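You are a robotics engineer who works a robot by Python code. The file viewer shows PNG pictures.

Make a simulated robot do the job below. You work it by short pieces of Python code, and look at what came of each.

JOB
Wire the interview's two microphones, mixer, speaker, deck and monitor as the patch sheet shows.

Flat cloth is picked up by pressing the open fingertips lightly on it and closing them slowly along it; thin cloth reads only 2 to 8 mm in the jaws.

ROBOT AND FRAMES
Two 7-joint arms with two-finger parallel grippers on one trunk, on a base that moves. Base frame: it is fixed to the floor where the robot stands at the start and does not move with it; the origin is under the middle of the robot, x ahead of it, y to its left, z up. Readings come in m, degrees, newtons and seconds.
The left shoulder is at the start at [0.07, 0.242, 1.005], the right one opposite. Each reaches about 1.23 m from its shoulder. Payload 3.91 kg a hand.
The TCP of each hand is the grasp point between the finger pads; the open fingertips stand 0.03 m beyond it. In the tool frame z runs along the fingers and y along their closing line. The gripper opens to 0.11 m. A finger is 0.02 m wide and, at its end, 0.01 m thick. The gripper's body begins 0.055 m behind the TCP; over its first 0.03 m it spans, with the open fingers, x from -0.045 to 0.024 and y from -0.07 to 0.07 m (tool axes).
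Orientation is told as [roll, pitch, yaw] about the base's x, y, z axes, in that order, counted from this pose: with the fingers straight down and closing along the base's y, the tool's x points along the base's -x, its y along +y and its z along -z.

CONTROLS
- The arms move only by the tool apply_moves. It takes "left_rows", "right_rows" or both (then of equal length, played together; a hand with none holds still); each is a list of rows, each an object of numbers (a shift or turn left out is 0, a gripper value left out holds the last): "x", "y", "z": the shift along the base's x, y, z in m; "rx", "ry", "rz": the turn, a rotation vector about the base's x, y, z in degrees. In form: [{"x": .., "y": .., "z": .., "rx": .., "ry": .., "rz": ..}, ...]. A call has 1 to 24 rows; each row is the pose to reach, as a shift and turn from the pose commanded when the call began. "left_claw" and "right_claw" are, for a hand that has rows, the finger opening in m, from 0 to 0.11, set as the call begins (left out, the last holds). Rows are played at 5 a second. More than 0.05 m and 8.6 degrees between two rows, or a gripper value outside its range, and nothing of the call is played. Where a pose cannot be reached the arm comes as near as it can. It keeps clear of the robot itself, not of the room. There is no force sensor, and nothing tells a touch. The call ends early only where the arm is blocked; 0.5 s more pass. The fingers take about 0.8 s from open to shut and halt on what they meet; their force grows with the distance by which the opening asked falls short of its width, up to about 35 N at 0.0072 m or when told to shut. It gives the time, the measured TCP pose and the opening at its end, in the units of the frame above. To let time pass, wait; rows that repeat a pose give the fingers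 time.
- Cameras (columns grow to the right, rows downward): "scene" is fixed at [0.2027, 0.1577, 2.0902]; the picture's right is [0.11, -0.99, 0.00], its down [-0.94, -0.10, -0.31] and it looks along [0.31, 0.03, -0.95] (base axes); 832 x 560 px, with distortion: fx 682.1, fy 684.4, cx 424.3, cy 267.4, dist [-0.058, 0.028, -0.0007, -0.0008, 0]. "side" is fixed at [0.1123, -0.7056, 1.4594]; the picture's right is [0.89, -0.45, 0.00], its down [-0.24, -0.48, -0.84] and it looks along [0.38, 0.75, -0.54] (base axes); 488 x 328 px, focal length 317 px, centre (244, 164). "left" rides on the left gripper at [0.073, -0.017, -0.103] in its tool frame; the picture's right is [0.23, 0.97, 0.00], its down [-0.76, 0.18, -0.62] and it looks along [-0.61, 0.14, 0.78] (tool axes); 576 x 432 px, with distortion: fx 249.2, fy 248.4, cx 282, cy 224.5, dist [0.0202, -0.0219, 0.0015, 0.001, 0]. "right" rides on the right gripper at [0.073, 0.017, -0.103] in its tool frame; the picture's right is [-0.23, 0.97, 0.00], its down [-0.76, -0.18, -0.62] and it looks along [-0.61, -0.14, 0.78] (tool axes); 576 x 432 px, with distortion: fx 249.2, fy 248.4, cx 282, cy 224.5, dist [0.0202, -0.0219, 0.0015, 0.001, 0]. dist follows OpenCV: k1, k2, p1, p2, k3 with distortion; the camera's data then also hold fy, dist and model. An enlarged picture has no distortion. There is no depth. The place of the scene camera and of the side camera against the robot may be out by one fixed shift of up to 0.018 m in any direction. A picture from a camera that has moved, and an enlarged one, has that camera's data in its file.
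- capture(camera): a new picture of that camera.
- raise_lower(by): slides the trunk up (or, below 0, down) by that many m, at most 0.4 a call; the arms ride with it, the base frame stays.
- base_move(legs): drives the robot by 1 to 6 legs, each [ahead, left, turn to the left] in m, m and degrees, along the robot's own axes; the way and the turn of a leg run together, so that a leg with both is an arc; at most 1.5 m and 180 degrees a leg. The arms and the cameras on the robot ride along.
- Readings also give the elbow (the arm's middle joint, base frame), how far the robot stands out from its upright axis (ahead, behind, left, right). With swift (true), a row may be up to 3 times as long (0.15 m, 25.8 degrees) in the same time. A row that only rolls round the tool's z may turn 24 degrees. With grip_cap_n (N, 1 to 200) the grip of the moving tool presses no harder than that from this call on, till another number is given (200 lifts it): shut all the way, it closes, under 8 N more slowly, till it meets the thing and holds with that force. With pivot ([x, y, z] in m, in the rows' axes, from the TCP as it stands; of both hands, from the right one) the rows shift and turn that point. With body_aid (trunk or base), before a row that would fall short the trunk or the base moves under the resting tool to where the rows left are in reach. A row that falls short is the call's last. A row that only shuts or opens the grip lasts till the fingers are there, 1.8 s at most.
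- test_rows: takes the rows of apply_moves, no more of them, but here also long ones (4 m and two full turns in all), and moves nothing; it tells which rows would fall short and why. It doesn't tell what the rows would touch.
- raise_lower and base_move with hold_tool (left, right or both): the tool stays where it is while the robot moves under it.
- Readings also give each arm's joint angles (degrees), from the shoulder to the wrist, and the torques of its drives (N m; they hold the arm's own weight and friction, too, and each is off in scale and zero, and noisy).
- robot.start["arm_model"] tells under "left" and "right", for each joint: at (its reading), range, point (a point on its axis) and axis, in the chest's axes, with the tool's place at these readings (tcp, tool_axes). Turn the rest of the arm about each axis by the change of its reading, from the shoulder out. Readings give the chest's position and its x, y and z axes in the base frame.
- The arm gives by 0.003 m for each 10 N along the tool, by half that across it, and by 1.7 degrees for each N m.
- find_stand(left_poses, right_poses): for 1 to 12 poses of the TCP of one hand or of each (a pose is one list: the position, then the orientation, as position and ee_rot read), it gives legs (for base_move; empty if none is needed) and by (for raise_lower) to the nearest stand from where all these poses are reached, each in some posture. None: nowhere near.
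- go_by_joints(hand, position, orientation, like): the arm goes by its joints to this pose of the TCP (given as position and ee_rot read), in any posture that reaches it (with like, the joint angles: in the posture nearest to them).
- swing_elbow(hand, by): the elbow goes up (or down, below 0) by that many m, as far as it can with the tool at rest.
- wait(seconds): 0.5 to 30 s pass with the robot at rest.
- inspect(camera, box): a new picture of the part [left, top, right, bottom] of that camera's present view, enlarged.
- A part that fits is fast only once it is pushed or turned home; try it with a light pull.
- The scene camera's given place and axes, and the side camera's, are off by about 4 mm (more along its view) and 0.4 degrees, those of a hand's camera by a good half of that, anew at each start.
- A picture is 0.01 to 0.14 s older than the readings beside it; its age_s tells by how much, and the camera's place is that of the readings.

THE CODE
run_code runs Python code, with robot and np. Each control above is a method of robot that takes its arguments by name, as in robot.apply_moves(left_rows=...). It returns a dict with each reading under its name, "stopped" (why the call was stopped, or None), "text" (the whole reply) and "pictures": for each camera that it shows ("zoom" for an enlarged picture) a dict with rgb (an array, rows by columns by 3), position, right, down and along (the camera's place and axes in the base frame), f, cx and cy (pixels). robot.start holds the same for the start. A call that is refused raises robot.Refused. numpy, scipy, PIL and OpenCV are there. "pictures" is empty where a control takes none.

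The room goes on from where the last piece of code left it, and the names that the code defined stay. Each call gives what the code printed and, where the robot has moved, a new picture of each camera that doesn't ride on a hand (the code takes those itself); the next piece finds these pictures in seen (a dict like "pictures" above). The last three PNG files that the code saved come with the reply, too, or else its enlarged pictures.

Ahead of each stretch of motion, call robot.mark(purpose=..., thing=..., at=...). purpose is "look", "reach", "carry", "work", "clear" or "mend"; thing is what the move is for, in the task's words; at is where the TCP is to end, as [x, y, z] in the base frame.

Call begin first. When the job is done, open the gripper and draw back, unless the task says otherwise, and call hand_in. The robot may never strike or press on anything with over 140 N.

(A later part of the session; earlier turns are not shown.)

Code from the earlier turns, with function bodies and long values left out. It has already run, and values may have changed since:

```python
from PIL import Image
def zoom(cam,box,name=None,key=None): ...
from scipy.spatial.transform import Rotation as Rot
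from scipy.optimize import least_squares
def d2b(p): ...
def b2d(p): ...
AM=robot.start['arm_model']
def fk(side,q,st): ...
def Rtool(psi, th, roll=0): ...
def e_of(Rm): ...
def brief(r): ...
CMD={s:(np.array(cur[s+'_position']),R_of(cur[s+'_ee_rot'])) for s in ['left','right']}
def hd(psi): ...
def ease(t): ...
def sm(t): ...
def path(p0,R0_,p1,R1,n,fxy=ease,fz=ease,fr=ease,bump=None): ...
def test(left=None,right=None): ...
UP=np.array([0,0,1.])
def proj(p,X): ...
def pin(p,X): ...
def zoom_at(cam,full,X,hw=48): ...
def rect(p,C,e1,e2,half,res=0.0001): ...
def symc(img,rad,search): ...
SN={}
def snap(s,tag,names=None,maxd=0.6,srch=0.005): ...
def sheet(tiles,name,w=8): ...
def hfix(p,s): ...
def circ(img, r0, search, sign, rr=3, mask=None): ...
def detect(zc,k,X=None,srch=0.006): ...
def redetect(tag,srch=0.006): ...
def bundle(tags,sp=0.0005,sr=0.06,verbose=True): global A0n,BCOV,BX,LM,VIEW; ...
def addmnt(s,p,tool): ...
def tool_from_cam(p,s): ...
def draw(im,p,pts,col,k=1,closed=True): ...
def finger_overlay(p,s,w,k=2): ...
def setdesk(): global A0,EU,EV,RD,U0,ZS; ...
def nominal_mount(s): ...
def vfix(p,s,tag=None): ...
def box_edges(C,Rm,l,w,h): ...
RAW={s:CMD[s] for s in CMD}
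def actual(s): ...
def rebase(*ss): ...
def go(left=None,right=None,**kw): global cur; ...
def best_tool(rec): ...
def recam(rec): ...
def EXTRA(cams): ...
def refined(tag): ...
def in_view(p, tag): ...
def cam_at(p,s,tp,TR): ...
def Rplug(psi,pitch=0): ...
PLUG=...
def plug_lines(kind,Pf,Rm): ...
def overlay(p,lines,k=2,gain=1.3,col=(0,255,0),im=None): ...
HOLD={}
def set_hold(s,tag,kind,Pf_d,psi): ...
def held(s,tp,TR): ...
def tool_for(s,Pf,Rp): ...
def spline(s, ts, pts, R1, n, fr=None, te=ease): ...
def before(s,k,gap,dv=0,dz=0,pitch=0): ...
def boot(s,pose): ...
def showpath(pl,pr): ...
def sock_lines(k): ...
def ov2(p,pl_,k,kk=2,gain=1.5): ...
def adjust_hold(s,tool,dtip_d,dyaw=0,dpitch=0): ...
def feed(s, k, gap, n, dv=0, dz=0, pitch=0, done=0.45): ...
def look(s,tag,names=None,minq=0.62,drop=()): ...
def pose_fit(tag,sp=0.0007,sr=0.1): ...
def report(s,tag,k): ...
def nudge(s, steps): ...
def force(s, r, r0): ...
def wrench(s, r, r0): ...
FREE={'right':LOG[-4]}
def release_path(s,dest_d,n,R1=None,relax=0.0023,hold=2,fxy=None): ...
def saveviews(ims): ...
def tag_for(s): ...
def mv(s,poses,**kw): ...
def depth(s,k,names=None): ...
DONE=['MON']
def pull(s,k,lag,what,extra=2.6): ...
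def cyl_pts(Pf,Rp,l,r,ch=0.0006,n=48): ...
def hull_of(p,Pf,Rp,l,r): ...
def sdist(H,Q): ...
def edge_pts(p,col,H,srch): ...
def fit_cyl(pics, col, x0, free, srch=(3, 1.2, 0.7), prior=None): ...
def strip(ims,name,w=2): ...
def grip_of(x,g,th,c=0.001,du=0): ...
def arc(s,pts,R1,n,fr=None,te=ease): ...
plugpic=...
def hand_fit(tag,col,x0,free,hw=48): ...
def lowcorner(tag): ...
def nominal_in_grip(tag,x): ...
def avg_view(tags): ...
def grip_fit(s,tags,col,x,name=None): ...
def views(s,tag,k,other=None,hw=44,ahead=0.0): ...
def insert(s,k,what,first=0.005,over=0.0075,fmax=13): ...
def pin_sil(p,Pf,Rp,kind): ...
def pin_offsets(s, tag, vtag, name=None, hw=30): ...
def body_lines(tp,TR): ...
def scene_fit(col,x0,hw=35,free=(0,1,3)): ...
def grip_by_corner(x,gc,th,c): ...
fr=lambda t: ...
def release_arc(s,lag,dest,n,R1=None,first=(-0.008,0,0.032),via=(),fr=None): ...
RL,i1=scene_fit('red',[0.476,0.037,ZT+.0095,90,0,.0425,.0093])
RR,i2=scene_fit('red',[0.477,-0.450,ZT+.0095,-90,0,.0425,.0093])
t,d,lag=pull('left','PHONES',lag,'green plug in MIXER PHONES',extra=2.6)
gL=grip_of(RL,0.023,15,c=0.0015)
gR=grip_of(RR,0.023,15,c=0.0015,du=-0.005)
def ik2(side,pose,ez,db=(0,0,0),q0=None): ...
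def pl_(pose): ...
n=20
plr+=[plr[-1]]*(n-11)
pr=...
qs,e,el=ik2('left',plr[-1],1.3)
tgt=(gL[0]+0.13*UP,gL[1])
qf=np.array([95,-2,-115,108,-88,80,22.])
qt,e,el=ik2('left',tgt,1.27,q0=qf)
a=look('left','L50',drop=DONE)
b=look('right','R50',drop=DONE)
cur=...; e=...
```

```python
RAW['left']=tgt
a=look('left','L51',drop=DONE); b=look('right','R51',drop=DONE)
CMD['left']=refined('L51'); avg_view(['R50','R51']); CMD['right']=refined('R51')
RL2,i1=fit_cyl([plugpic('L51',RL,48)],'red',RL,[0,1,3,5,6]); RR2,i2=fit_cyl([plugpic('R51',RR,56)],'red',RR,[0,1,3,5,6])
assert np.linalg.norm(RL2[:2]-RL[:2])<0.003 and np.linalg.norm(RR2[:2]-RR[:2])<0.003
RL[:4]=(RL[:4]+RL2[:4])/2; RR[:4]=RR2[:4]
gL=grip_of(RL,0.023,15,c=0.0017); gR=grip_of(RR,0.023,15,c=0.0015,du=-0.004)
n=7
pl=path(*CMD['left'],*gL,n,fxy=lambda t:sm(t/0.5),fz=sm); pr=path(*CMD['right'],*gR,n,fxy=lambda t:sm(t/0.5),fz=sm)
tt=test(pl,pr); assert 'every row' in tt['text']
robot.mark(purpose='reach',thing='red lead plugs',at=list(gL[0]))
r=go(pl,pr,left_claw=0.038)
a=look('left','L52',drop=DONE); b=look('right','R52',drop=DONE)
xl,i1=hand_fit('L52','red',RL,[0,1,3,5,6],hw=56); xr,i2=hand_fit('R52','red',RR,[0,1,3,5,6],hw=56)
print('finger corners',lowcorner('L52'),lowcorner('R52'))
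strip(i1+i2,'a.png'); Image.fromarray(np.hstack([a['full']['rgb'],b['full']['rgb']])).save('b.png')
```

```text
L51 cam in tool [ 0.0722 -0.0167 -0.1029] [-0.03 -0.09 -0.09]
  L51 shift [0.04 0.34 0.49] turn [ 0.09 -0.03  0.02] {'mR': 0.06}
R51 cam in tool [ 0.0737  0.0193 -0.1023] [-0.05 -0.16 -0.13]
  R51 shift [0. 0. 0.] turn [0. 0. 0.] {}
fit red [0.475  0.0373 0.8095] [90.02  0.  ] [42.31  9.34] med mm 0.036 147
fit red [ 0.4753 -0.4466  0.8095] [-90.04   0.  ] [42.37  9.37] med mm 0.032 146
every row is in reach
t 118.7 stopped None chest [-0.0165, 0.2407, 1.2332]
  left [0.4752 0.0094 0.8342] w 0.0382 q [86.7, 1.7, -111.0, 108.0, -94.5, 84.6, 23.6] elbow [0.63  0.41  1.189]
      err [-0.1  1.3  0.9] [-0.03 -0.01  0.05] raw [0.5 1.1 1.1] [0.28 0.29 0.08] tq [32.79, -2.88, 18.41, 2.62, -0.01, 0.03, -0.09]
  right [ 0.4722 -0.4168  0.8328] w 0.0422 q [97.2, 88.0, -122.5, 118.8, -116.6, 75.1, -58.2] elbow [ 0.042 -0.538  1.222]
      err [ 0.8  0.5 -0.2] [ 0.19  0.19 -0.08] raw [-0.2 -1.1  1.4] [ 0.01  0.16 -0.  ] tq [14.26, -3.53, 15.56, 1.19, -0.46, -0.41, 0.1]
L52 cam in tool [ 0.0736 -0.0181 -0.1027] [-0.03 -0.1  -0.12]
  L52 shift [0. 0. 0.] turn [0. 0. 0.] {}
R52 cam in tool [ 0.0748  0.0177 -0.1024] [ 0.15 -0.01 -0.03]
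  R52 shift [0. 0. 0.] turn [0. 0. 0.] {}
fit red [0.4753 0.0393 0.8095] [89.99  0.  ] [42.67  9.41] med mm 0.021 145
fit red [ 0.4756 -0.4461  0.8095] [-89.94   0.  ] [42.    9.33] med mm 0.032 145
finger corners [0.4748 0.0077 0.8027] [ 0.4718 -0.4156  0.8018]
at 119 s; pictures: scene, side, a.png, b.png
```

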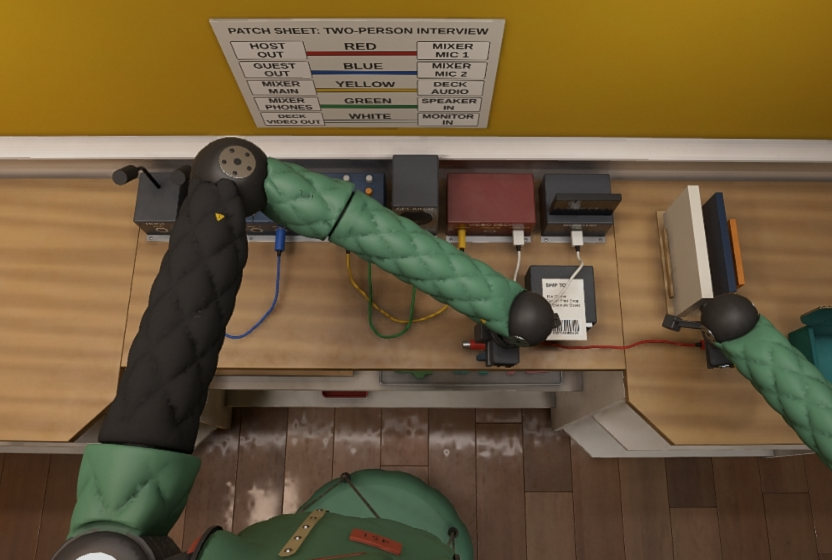

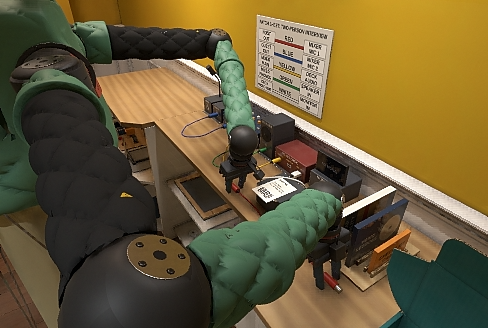

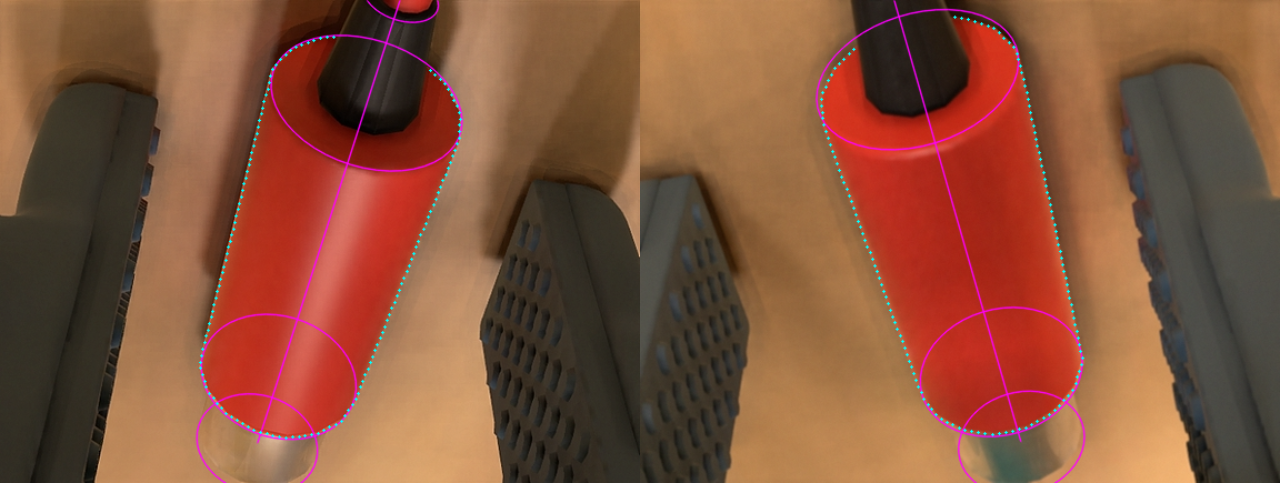

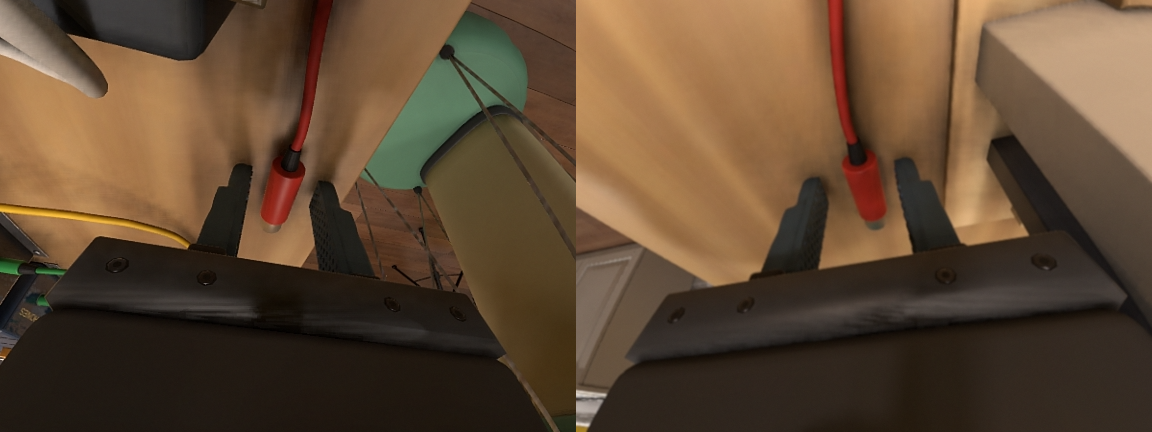

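```python
robot.mark(purpose='reach',thing='red lead plugs',at=list(gL[0]))
r=go([CMD['left']],[CMD['right']],left_claw=0.0,right_claw=0.0)
assert 0.016<r['left_gripper_width']<0.02 and 0.016<r['right_gripper_width']<0.02
RL[:2]=xl[:2]; RR[:2]=xr[:2]; RR[0]-=0.0035
a=look('left','L53',drop=DONE); b=look('right','R53',drop=DONE); plugpic('L53',RL,56);plugpic('R53',RR,56)
strip(grip_fit('left',['L52','L53'],'red',RL)+grip_fit('right',['R52','R53'],'red',RR),'a.png')
n=9
pl=arc('left',[d2b([0.448,0.008,0.853]),d2b([0.432,0.010,0.90]),d2b([0.44,0.03,0.975])],Rtool(82,15),n,fr=lambda t:sm((t-0.3)/0.7))
pr=arc('right',[d2b([0.446,-0.414,0.853]),d2b([0.432,-0.407,0.90]),d2b([0.44,-0.38,0.975])],Rtool(-82,15),n,fr=lambda t:sm((t-0.3)/0.7))
print(np.linalg.norm(boot('left',CMD['left'])-boot('right',CMD['right'])))
showpath(pl,pr); tt=test(pl,pr); assert 'every row' in tt['text']
robot.mark(purpose='carry',thing='red lead, out from under the label and up',at=list(pr[-1][0]))
r=go(pl,pr)
zoom('side',[200,130,360,250],'b.png')
```

```text
t 119.4 stopped None chest [-0.0165, 0.2407, 1.2332]
  left [0.475  0.0092 0.8333] w 0.0175 q [86.7, 1.7, -111.0, 107.9, -94.5, 84.6, 23.4] elbow [0.63  0.41  1.189]
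      err [-0.3  1.1  0. ] [-0.02 -0.02  0.03] raw [0.3 0.8 0.2] [0.3  0.28 0.07] tq [33.03, -3.03, 18.94, 1.84, 0.14, 0.05, -0.24]
  right [ 0.472  -0.4179  0.8325] w 0.0174 q [97.1, 88.0, -122.4, 118.7, -116.5, 75.1, -58.3] elbow [ 0.037 -0.539  1.221]
      err [ 0.6 -0.6 -0.5] [ 0.26  0.25 -0.07] raw [-0.4 -2.2  1.1] [0.08 0.22 0.01] tq [14.48, -3.0, 15.57, 1.67, -0.44, -0.29, 0.04]
L53 cam in tool [ 0.0722 -0.0168 -0.1039] [-0.02 -0.12 -0.11]
  L53 shift [0. 0. 0.] turn [0. 0. 0.] {}
R53 cam in tool [ 0.072   0.017  -0.1032] [ 0.11  0.06 -0.05]
  R53 shift [0. 0. 0.] turn [0. 0. 0.] {}
fit red [0.4748 0.0386 0.8095] [90.02  0.  ] [42.5  9.3] med mm 0.102 105
left hold [-0.0222  0.0003  0.0307] lean 14.94
fit red [ 0.4719 -0.4467  0.8095] [-90.12   0.  ] [42.5  9.3] med mm 0.123 106
right hold [-0.0223  0.      0.03  ] lean 14.79
0.37630039239189617
[0.464 0.008 0.839] [ 0.462 -0.416  0.839] boots 0.374
[0.451 0.008 0.849] [ 0.449 -0.414  0.849] boots 0.372
[0.441 0.009 0.866] [ 0.439 -0.412  0.866] boots 0.371
[0.434 0.01  0.886] [ 0.433 -0.409  0.887] boots 0.368
[0.432 0.01  0.909] [ 0.432 -0.405  0.91 ] boots 0.365
[0.433 0.014 0.93 ] [ 0.433 -0.399  0.931] boots 0.363
[0.435 0.02  0.949] [ 0.435 -0.392  0.949] boots 0.362
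[0.437 0.026 0.964] [ 0.438 -0.385  0.965] boots 0.361
[0.44  0.03  0.975] [ 0.44  -0.38   0.975] boots 0.36
every row is in reach
t 121.7 stopped None chest [-0.0173, 0.2428, 1.2324]
  left [0.4402 0.0288 0.9754] w 0.0175 q [95.5, 4.0, -102.4, 118.1, -86.0, 90.5, 21.4] elbow [0.634 0.427 1.276]
      err [ 0.2 -1.2  0.4] [-0.22 -0.13  0.22] raw [ 0.5 -0.4  0.8] [0.06 0.07 0.27] tq [32.16, -0.1, 18.36, -0.28, 0.1, 0.2, -0.04]
  right [ 0.4399 -0.3796  0.976 ] w 0.0174 q [101.1, 95.5, -109.3, 130.3, -110.4, 89.8, -67.7] elbow [-0.027 -0.535  1.22 ]
      err [-0.1  0.4  1. ] [ 0.15 -0.05 -0.24] raw [-0.5 -1.4  2.3] [ 0.16  0.1  -0.24] tq [10.16, -5.82, 16.1, 0.32, -0.32, -0.3, 0.0]
at 122 s; pictures: scene, side, a.png, b.png
```

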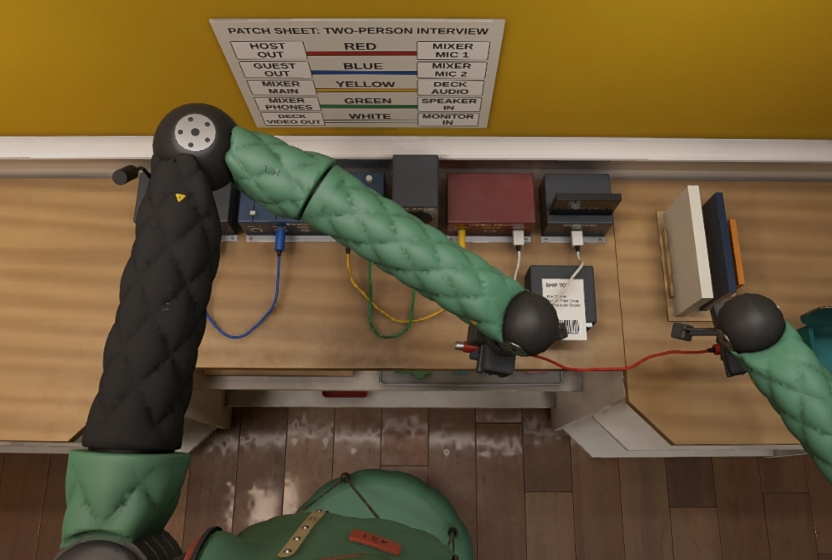

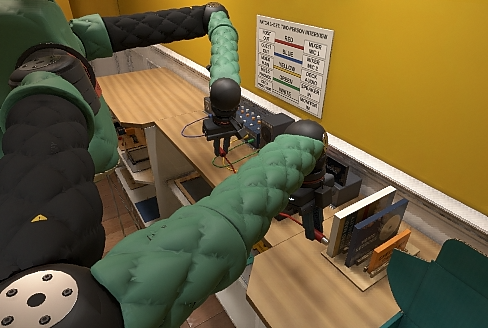

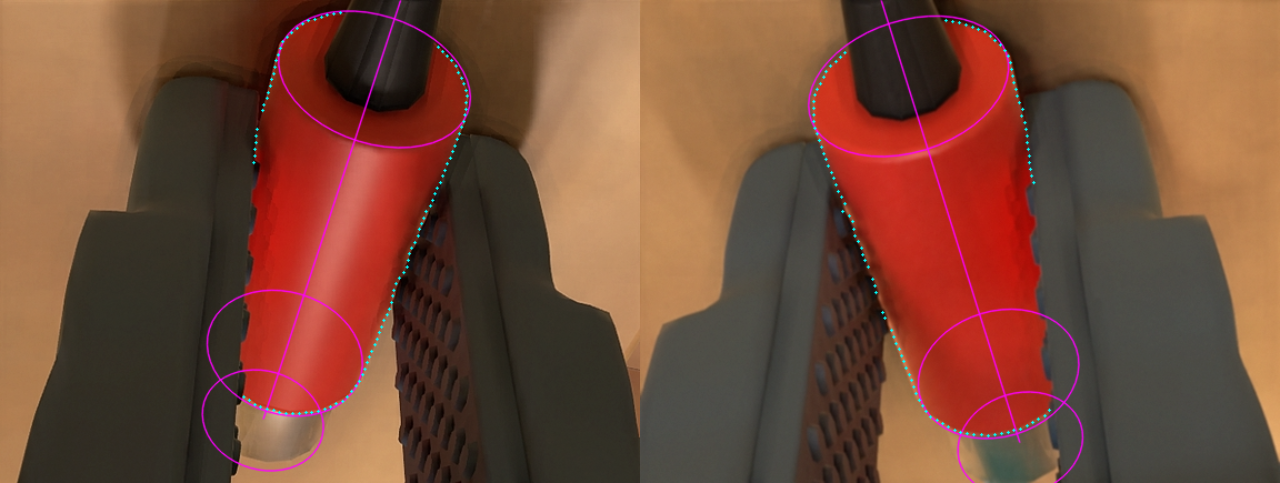

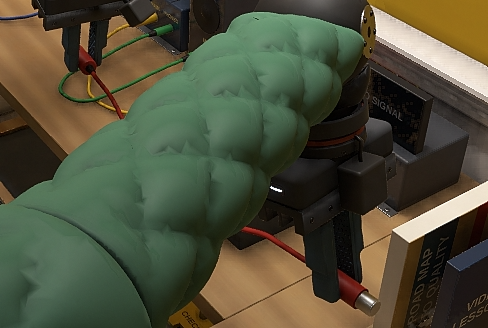

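```python
print(CMD)
print(HOLD)
p=robot.capture(camera='scene')['pictures']['scene']
from PIL import Image
Image.fromarray(p['rgb']).save('a.png')
p=robot.capture(camera='side')['pictures']['side']
Image.fromarray(p['rgb']).resize((976,656)).save('b.png')
```

```text
{'left': (array([0.4345, 0.0757, 0.975 ]), array([[-0.034 , -0.9994,  0.0091],
       [-0.9653,  0.0352,  0.2587],
       [-0.2588,  0.    , -0.9659]])), 'right': (array([ 0.4772, -0.3321,  0.975 ]), array([[-0.2334,  0.9704,  0.0625],
       [ 0.9373,  0.2416, -0.2511],
       [-0.2588,  0.    , -0.9659]]))}
{'left': {'kind': 'xlr', 'f': array([-0.0222,  0.0003,  0.0307]), 'R': array([[-0.9662, -0.0003, -0.2578],
       [ 0.    ,  1.    , -0.001 ],
       [ 0.2578, -0.001 , -0.9662]]), 'col': 'red'}, 'right': {'kind': 'xlr', 'f': array([-0.0223,  0.    ,  0.03  ]), 'R': array([[-0.9669, -0.0008, -0.2552],
       [-0.    ,  1.    , -0.0032],
       [ 0.2552, -0.0031, -0.9669]]), 'col': 'red'}}
at 122 s; pictures: a.png, b.png
```

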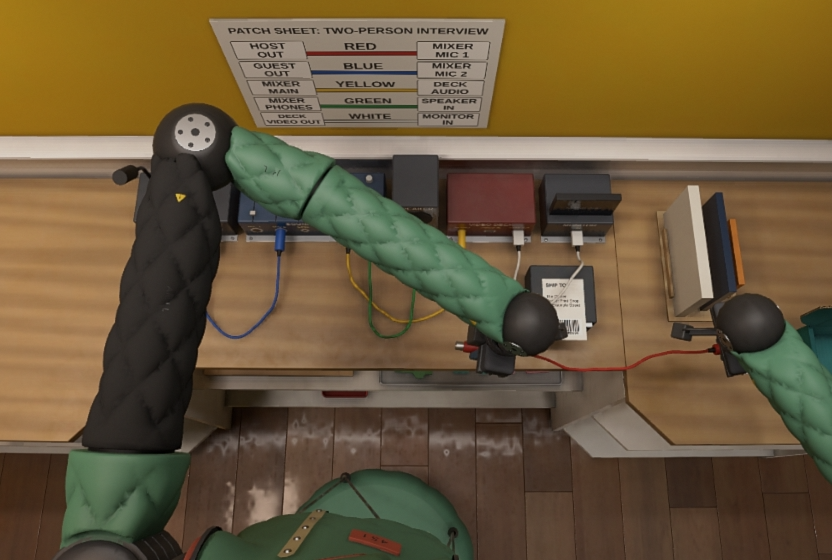

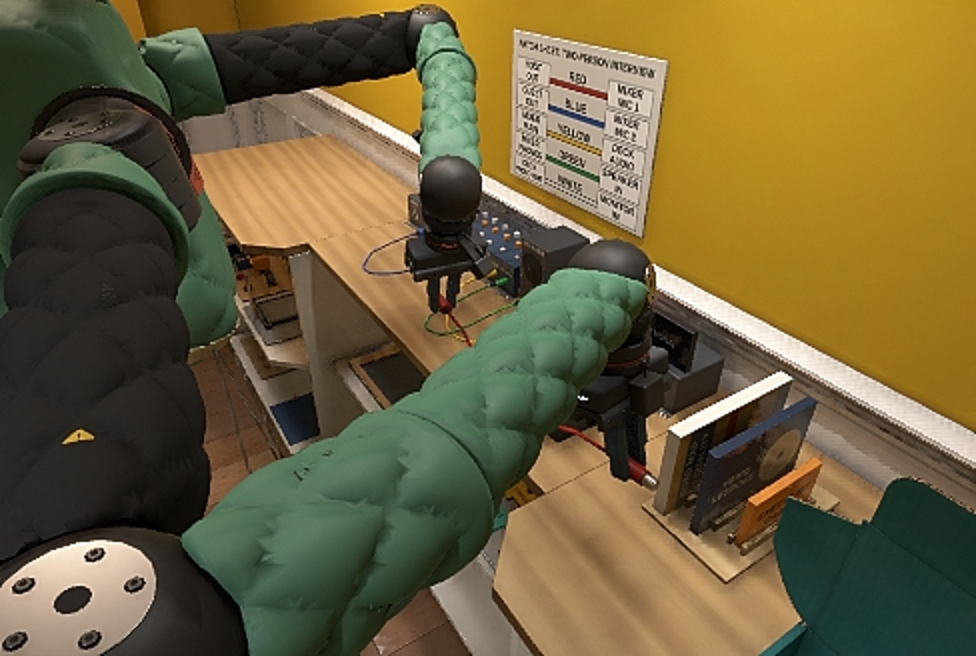

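```python
eR=before('right','MIC1',0.006); eL=before('left','HOST',0.03,dv=0.008,dz=0.06)
print(b2d(eR[0]),b2d(eL[0]))
def trap(t,a=0.18,b=0.3):
    t=min(max(t,0),1); V=1/(1-a/2-b/2)
    if t<a: return V*t*t/(2*a)
    if t<1-b: return V*(t-a/2)
    return 1-V*(1-t)**2/(2*b)
pr=arc('right',[d2b(v) for v in [(0.465,-0.25,0.985),(0.555,0.0,0.99),(0.60,0.25,0.965),(0.625,0.425,0.915)]]+[eR[0]],eR[1],24,fr=lambda t:ease((t-0.05)/0.8),te=trap)
pl=arc('left',[d2b(v) for v in [(0.475,0.14,0.985),(0.56,0.36,0.99),(0.60,0.55,0.965)]]+[eL[0]],eL[1],24,fr=lambda t:ease((t-0.05)/0.8),te=lambda t:trap(t/0.92,0.15,0.45))
showpath(pl,pr)
for nm,ps,s in(('L',pl,'left'),('R',pr,'right')):
    P=[CMD[s]]+ps
    print(nm,max(np.linalg.norm(a[0]-b[0]) for a,b in zip(P,P[1:])),max(np.degrees(Rot.from_matrix(a[1]@b[1].T).magnitude()) for a,b in zip(P,P[1:])))
t=test(pl,pr)
```

```text
[0.6469 0.4533 0.8551] [0.6228 0.6492 0.9157]
[0.442 0.036 0.976] [ 0.441 -0.374  0.976] boots 0.361
[0.447 0.055 0.978] [ 0.443 -0.357  0.977] boots 0.362
[0.457 0.085 0.981] [ 0.448 -0.329  0.98 ] boots 0.365
[0.47  0.125 0.984] [ 0.456 -0.289  0.983] boots 0.367
[0.484 0.166 0.986] [ 0.467 -0.241  0.985] boots 0.36
[0.501 0.205 0.987] [ 0.482 -0.194  0.987] boots 0.354
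[0.518 0.244 0.988] [ 0.501 -0.147  0.988] boots 0.349
[0.534 0.284 0.989] [ 0.52  -0.102  0.989] boots 0.344
[0.549 0.324 0.99 ] [ 0.539 -0.055  0.99 ] boots 0.341
[0.561 0.365 0.99 ] [ 0.553 -0.007  0.99 ] boots 0.337
[0.571 0.407 0.988] [0.564 0.041 0.989] boots 0.333
[0.58  0.448 0.984] [0.573 0.09  0.986] boots 0.33
[0.587 0.488 0.977] [0.582 0.139 0.981] boots 0.325
[0.595 0.524 0.971] [0.59  0.188 0.974] boots 0.316
[0.601 0.555 0.964] [0.598 0.237 0.967] boots 0.302
[0.607 0.581 0.954] [0.605 0.286 0.959] boots 0.283
[0.612 0.603 0.944] [0.611 0.334 0.95 ] boots 0.26
[0.616 0.619 0.934] [0.617 0.377 0.938] boots 0.237
[0.619 0.632 0.927] [0.622 0.412 0.924] boots 0.218
[0.621 0.641 0.921] [0.629 0.435 0.904] boots 0.207
[0.622 0.647 0.917] [0.637 0.445 0.883] boots 0.206
[0.623 0.649 0.916] [0.642 0.45  0.868] boots 0.206
[0.623 0.649 0.916] [0.646 0.452 0.858] boots 0.206
[0.623 0.649 0.916] [0.647 0.453 0.855] boots 0.207
L 0.04282037043415247 5.332521608764821
R 0.049919686157685286 5.332520903976992
Traceback (most recent call last):
  File "code76", line 14, in <module>
    t=test(pl,pr)
  File "code17", line 31, in test
    if right: kw['right_rows']=rows_of('right',right)
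                               ~~~~~~~^^^^^^^^^^^^^^^
  File "code17", line 26, in rows_of
    assert mx[0]<0.0499 and mx[1]<8.55,(s,mx)
           ^^^^^^^^^^^^^^^^^^^^^^^^^^^
AssertionError: ('right', [np.float64(0.049919686157685286), np.float64(5.332520903976992)])
at 122 s; pictures: none, as the robot has not moved
```

```python
pr=arc('right',[d2b(v) for v in [(0.465,-0.25,0.985),(0.555,0.0,0.99),(0.60,0.25,0.965),(0.625,0.425,0.915)]]+[eR[0]],eR[1],24,fr=lambda t:ease((t-0.05)/0.8),te=lambda t:trap(t,0.16,0.3))
pl=arc('left',[d2b(v) for v in [(0.475,0.14,0.985),(0.56,0.36,0.99),(0.60,0.55,0.965)]]+[eL[0]],eL[1],24,fr=lambda t:ease((t-0.05)/0.8),te=lambda t:trap(t/0.95,0.17,0.48))
showpath(pl,pr)
t=test(pl,pr)
```

```text
[0.442 0.035 0.976] [ 0.441 -0.374  0.976] boots 0.359
[0.446 0.051 0.977] [ 0.444 -0.355  0.977] boots 0.356
[0.454 0.077 0.98 ] [ 0.449 -0.323  0.98 ] boots 0.352
[0.466 0.114 0.984] [ 0.458 -0.28   0.984] boots 0.346
[0.48  0.155 0.986] [ 0.47  -0.232  0.986] boots 0.34
[0.496 0.195 0.987] [ 0.485 -0.185  0.987] boots 0.334
[0.513 0.234 0.988] [ 0.504 -0.139  0.988] boots 0.33
[0.53  0.274 0.989] [ 0.523 -0.094  0.989] boots 0.327
[0.546 0.314 0.99 ] [ 0.541 -0.048  0.99 ] boots 0.323
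[0.559 0.355 0.99 ] [ 0.555 -0.001  0.99 ] boots 0.32
[0.569 0.397 0.989] [0.565 0.047 0.989] boots 0.317
[0.578 0.438 0.985] [0.574 0.096 0.985] boots 0.315
[0.585 0.478 0.979] [0.583 0.144 0.98 ] boots 0.31
[0.592 0.513 0.973] [0.591 0.192 0.974] boots 0.301
[0.599 0.544 0.966] [0.598 0.24  0.967] boots 0.288
[0.605 0.571 0.959] [0.605 0.288 0.959] boots 0.27
[0.61  0.594 0.949] [0.612 0.336 0.949] boots 0.248
[0.614 0.611 0.939] [0.617 0.379 0.938] boots 0.227
[0.617 0.626 0.931] [0.623 0.413 0.923] boots 0.21
[0.62  0.636 0.924] [0.629 0.435 0.903] boots 0.202
[0.622 0.644 0.919] [0.637 0.445 0.883] boots 0.203
[0.623 0.648 0.916] [0.642 0.45  0.868] boots 0.205
[0.623 0.649 0.916] [0.646 0.452 0.858] boots 0.206
[0.623 0.649 0.916] [0.647 0.453 0.855] boots 0.207
every row is in reach
at 122 s; pictures: scene, side
```

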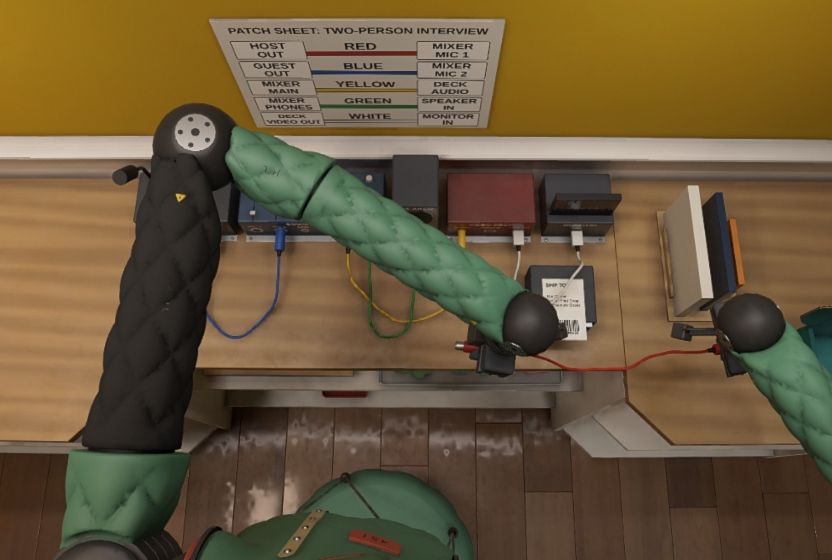

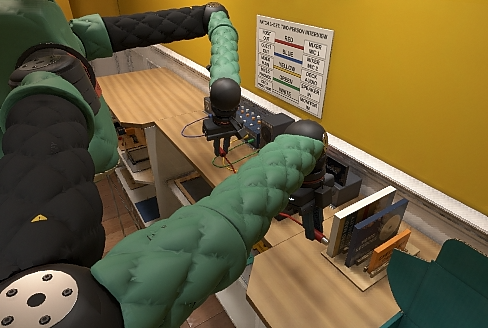

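```python
robot.mark(purpose='carry',thing='red lead to MIXER MIC 1 and HOST OUT',at=list(eR[0]))
r=go(pl,pr)
FREE['right']=r; FREE['left']=r
tR=tag_for('right'); look('right',tR,drop=DONE+['MIC1']); report('right',tR,'MIC1')
tL=tag_for('left'); look('left',tL,drop=DONE+['HOST']); report('left',tL,'HOST')
print(tR,tL)
ims=views('right',tR,'MIC1',tL,ahead=0.010); saveviews(ims)
Image.fromarray(np.hstack([SN[tL]['full']['rgb'],SN[tR]['full']['rgb']])).save('c.png')
```

```text
t 127.6 stopped None chest [-0.0162, 0.2549, 1.2369]
  left [0.6226 0.6491 0.9165] w 0.0175 q [101.9, 83.6, -119.7, 129.2, -113.4, 66.5, -122.8] elbow [0.243 1.003 1.241]
      err [-0.1 -0.1  0.8] [-0.38  0.3   0.36] raw [0.2 0.8 1.2] [-0.14  0.05  0.41] tq [14.72, -11.15, 17.02, 2.75, -0.11, -0.22, -0.2]
  right [0.6474 0.4541 0.8565] w 0.0174 q [87.4, 0.8, -108.4, 99.4, -111.8, 73.8, -81.3] elbow [ 0.581 -0.025  1.202]
      err [0.5 0.8 1.5] [-0.02 -0.14  0.08] raw [ 0.1 -1.   2.9] [-0.17 -0.1   0.08] tq [41.17, 0.88, 18.43, -0.06, -0.38, -0.38, 0.02]
R119 cam in tool [ 0.0712  0.0183 -0.1041] [ 0.16  0.07 -0.04]
  R119 shift [-0.85 -0.03  0.48] turn [ 0.04  0.01 -0.05] {'LINE': 0.02, 'AUX': 0.02, 'hR': 0.07, 'gR': 0.03}
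tip - socket mm [-6.99  0.3   1.36] front gap 20.99 roll,pitchdown,yaw [ 0.08 -0.17  0.04] | hand - cmd [-1.06  0.24  1.23]
L120 cam in tool [ 0.0723 -0.016  -0.1051] [ 0.07  0.04 -0.24]
  L120 shift [-0.1   0.03  0.28] turn [-0.03 -0.01  0.01] {'hR': 0.07, 'gL': 0.02, 'gR': 0.06, 'mL': 0.05}
tip - socket mm [-30.34   7.38  59.85] front gap 44.34 roll,pitchdown,yaw [-0.38  0.26  0.3 ] | hand - cmd [-0.22 -0.69  0.05]
R119 L120
at 128 s; pictures: scene, side, a.png, b.png, c.png
```

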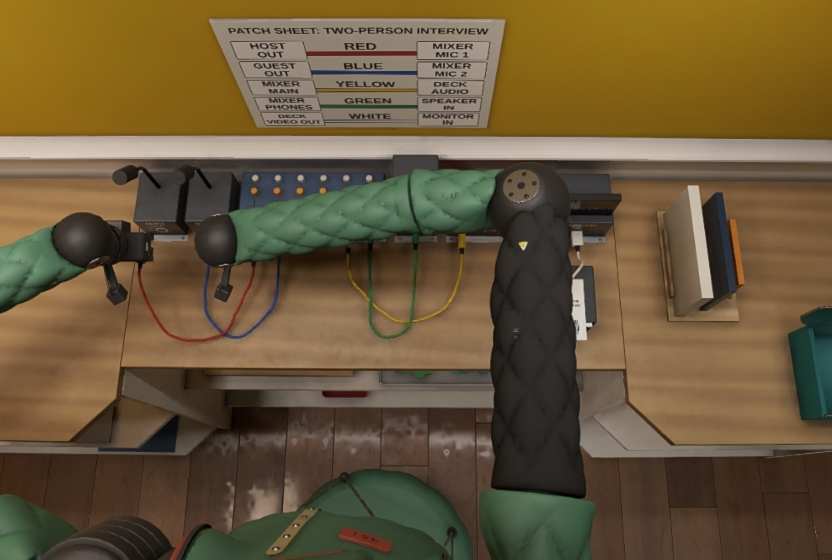

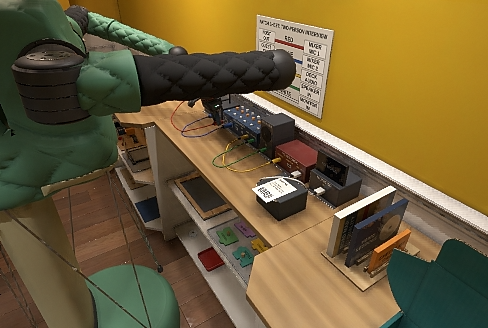

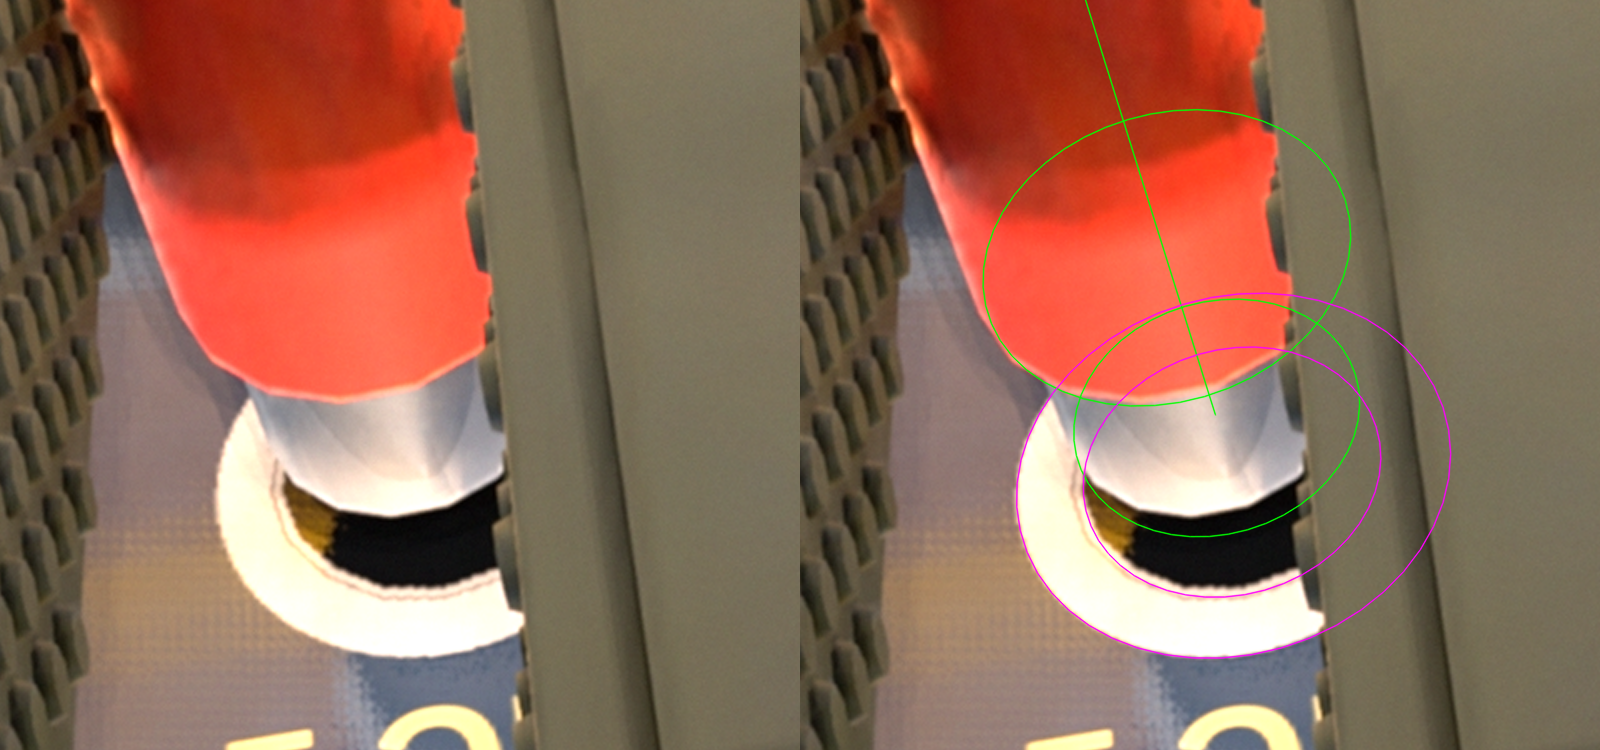

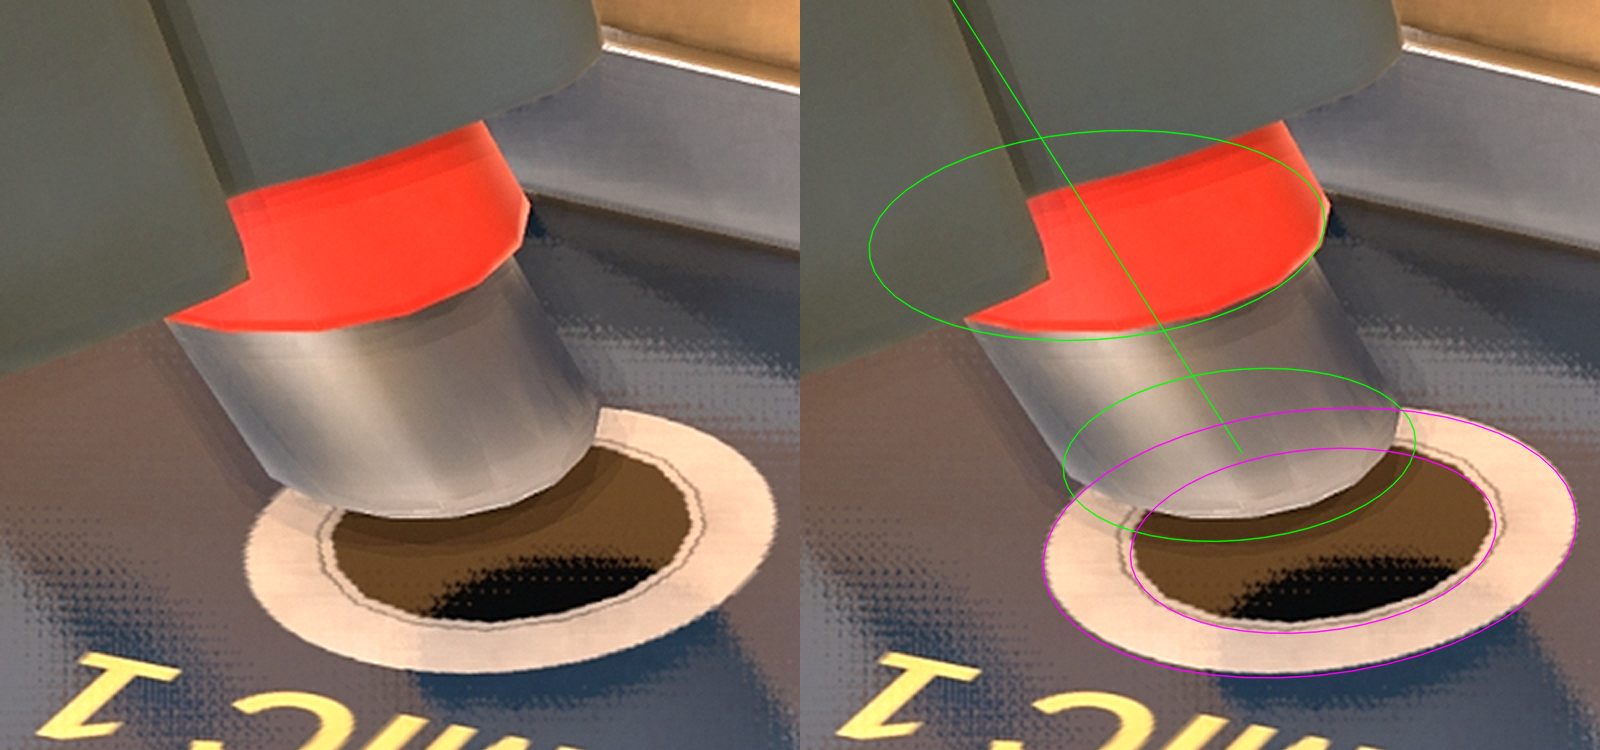

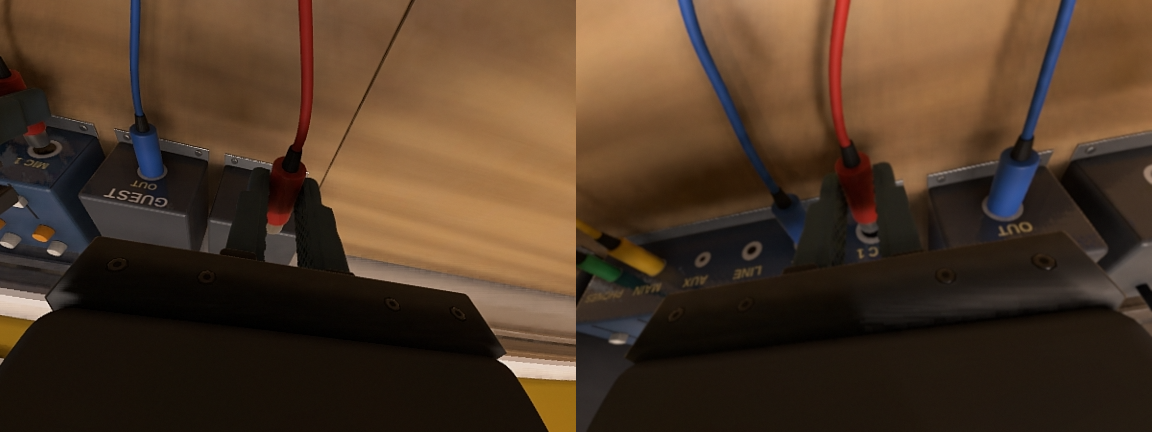

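```python
print(PLUG['xlr'])
a=pin_offsets('right',tR,tR); b=pin_offsets('right',tR,tL)
Image.fromarray(np.hstack([a,b])).save('a.png')
```

```text
{'l': 0.0425, 'r': 0.0093, 'tl': 0.014, 'tr': 0.0077}
R119 px/mm 31.8 n (desk) [-0.    0.99 -0.15]
L120 px/mm 31.8 n (desk) [ 0.    0.68 -0.73]
at 128 s; pictures: a.png
```

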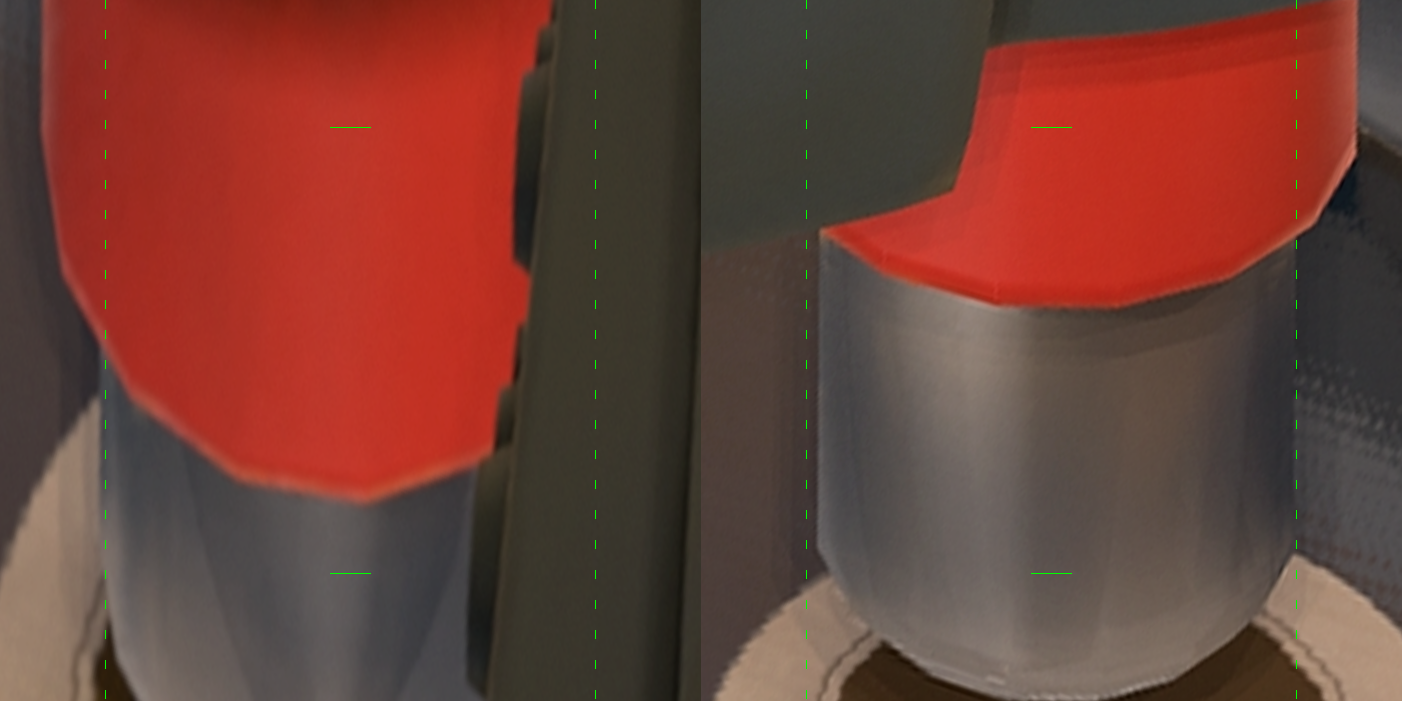

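```python
adjust_hold('right',refined(tR),[0,-0.00035,-0.0005])
CMD['right']=refined(tR)
t,d,lag=insert('right','MIC1','red plug into MIXER MIC 1',over=0.009)
print(d,lag)
tL=tag_for('left'); look('left',tL,drop=DONE+['HOST','MIC1'])
saveviews(views('right',t,'MIC1',tL))
```

```text
t 128.8 stopped None chest [-0.0167, 0.2548, 1.2369]
  left [0.6223 0.6493 0.9164] w 0.0175 q [101.9, 83.6, -119.7, 129.2, -113.4, 66.5, -122.9] elbow [0.243 1.003 1.241]
      err [-0.4  0.2  0.7] [-0.39  0.3   0.38] raw [-0.1  1.   1.1] [-0.15  0.04  0.43] tq [15.1, -12.28, 17.31, 2.44, -0.14, -0.2, -0.19]
  right [0.6585 0.4529 0.8547] w 0.0174 q [87.3, 0.7, -108.4, 98.0, -111.3, 73.4, -82.7] elbow [ 0.584 -0.026  1.202]
      err [ 0.6 -0.7 -0.9] [ 0.01 -0.12 -0.07] raw [-0.9 -2.3  1.7] [-0.07 -0.26 -0.03] tq [41.71, 3.36, 18.08, -2.58, -1.11, -0.51, 0.06]
  force right [ 4.2  1.  -2.3]
R121 cam in tool [ 0.0729  0.0182 -0.1025] [ 0.17 -0.01  0.11]
  R121 shift [-1.5   1.02  0.47] turn [0.01 0.01 0.01] {'LINE': 0.05, 'AUX': 0.05, 'hR': 0.03, 'gR': 0.03}
tip - socket mm [ 4.01  0.   -0.14] front gap 9.99 roll,pitchdown,yaw [ 0.06 -0.1   0.02] | hand - cmd [-1.03 -0.04 -0.21]
t 129.9 stopped None chest [-0.0209, 0.2539, 1.2383]
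  left [0.6213 0.6486 0.916 ] w 0.0175 q [101.8, 83.5, -119.8, 129.0, -113.4, 66.4, -122.9] elbow [0.246 1.006 1.241]
      err [-1.5 -0.5  0.4] [-0.38  0.2   0.25] raw [-1.1  0.3  0.8] [-0.14 -0.06  0.3 ] tq [15.09, -12.43, 17.06, 2.74, -0.11, -0.2, -0.22]
  right [0.6686 0.4535 0.8552] w 0.0173 q [87.2, 0.6, -108.1, 96.1, -109.9, 73.2, -84.9] elbow [ 0.585 -0.022  1.204]
      err [-7.3 -0.1 -0.4] [-0.16  0.82  0.02] raw [-8.8 -1.7  2.2] [-0.24  0.68  0.06] tq [50.21, 10.12, 20.85, -15.07, -5.39, -1.01, -0.07]
  force right [25.4  4.9 -2.6]
R122 cam in tool [ 0.0711  0.0181 -0.1018] [-0.01 -0.07 -0.1 ]
  R122 shift [-0.09  0.57  0.42] turn [ 0.03 -0.01  0.05] {'LINE': 0.02, 'AUX': 0.02, 'hR': 0.05, 'gR': 0.05}
tip - socket mm [14.06 -0.06 -0.27] front gap -0.06 roll,pitchdown,yaw [-0.16  0.84  0.02] | hand - cmd [-8.54 -0.01  0.36]
0.014059909059781892 [-0.0085 -0.      0.0004]
L123 cam in tool [ 0.0748 -0.0158 -0.1034] [ 0.1  -0.07 -0.13]
  L123 shift [-0.75  0.24 -0.06] turn [-0.04  0.04  0.04] {'hR': 0.14, 'gL': 0.05, 'gR': 0.05, 'mL': 0.13}
at 130 s; pictures: scene, side, a.png, b.png
```

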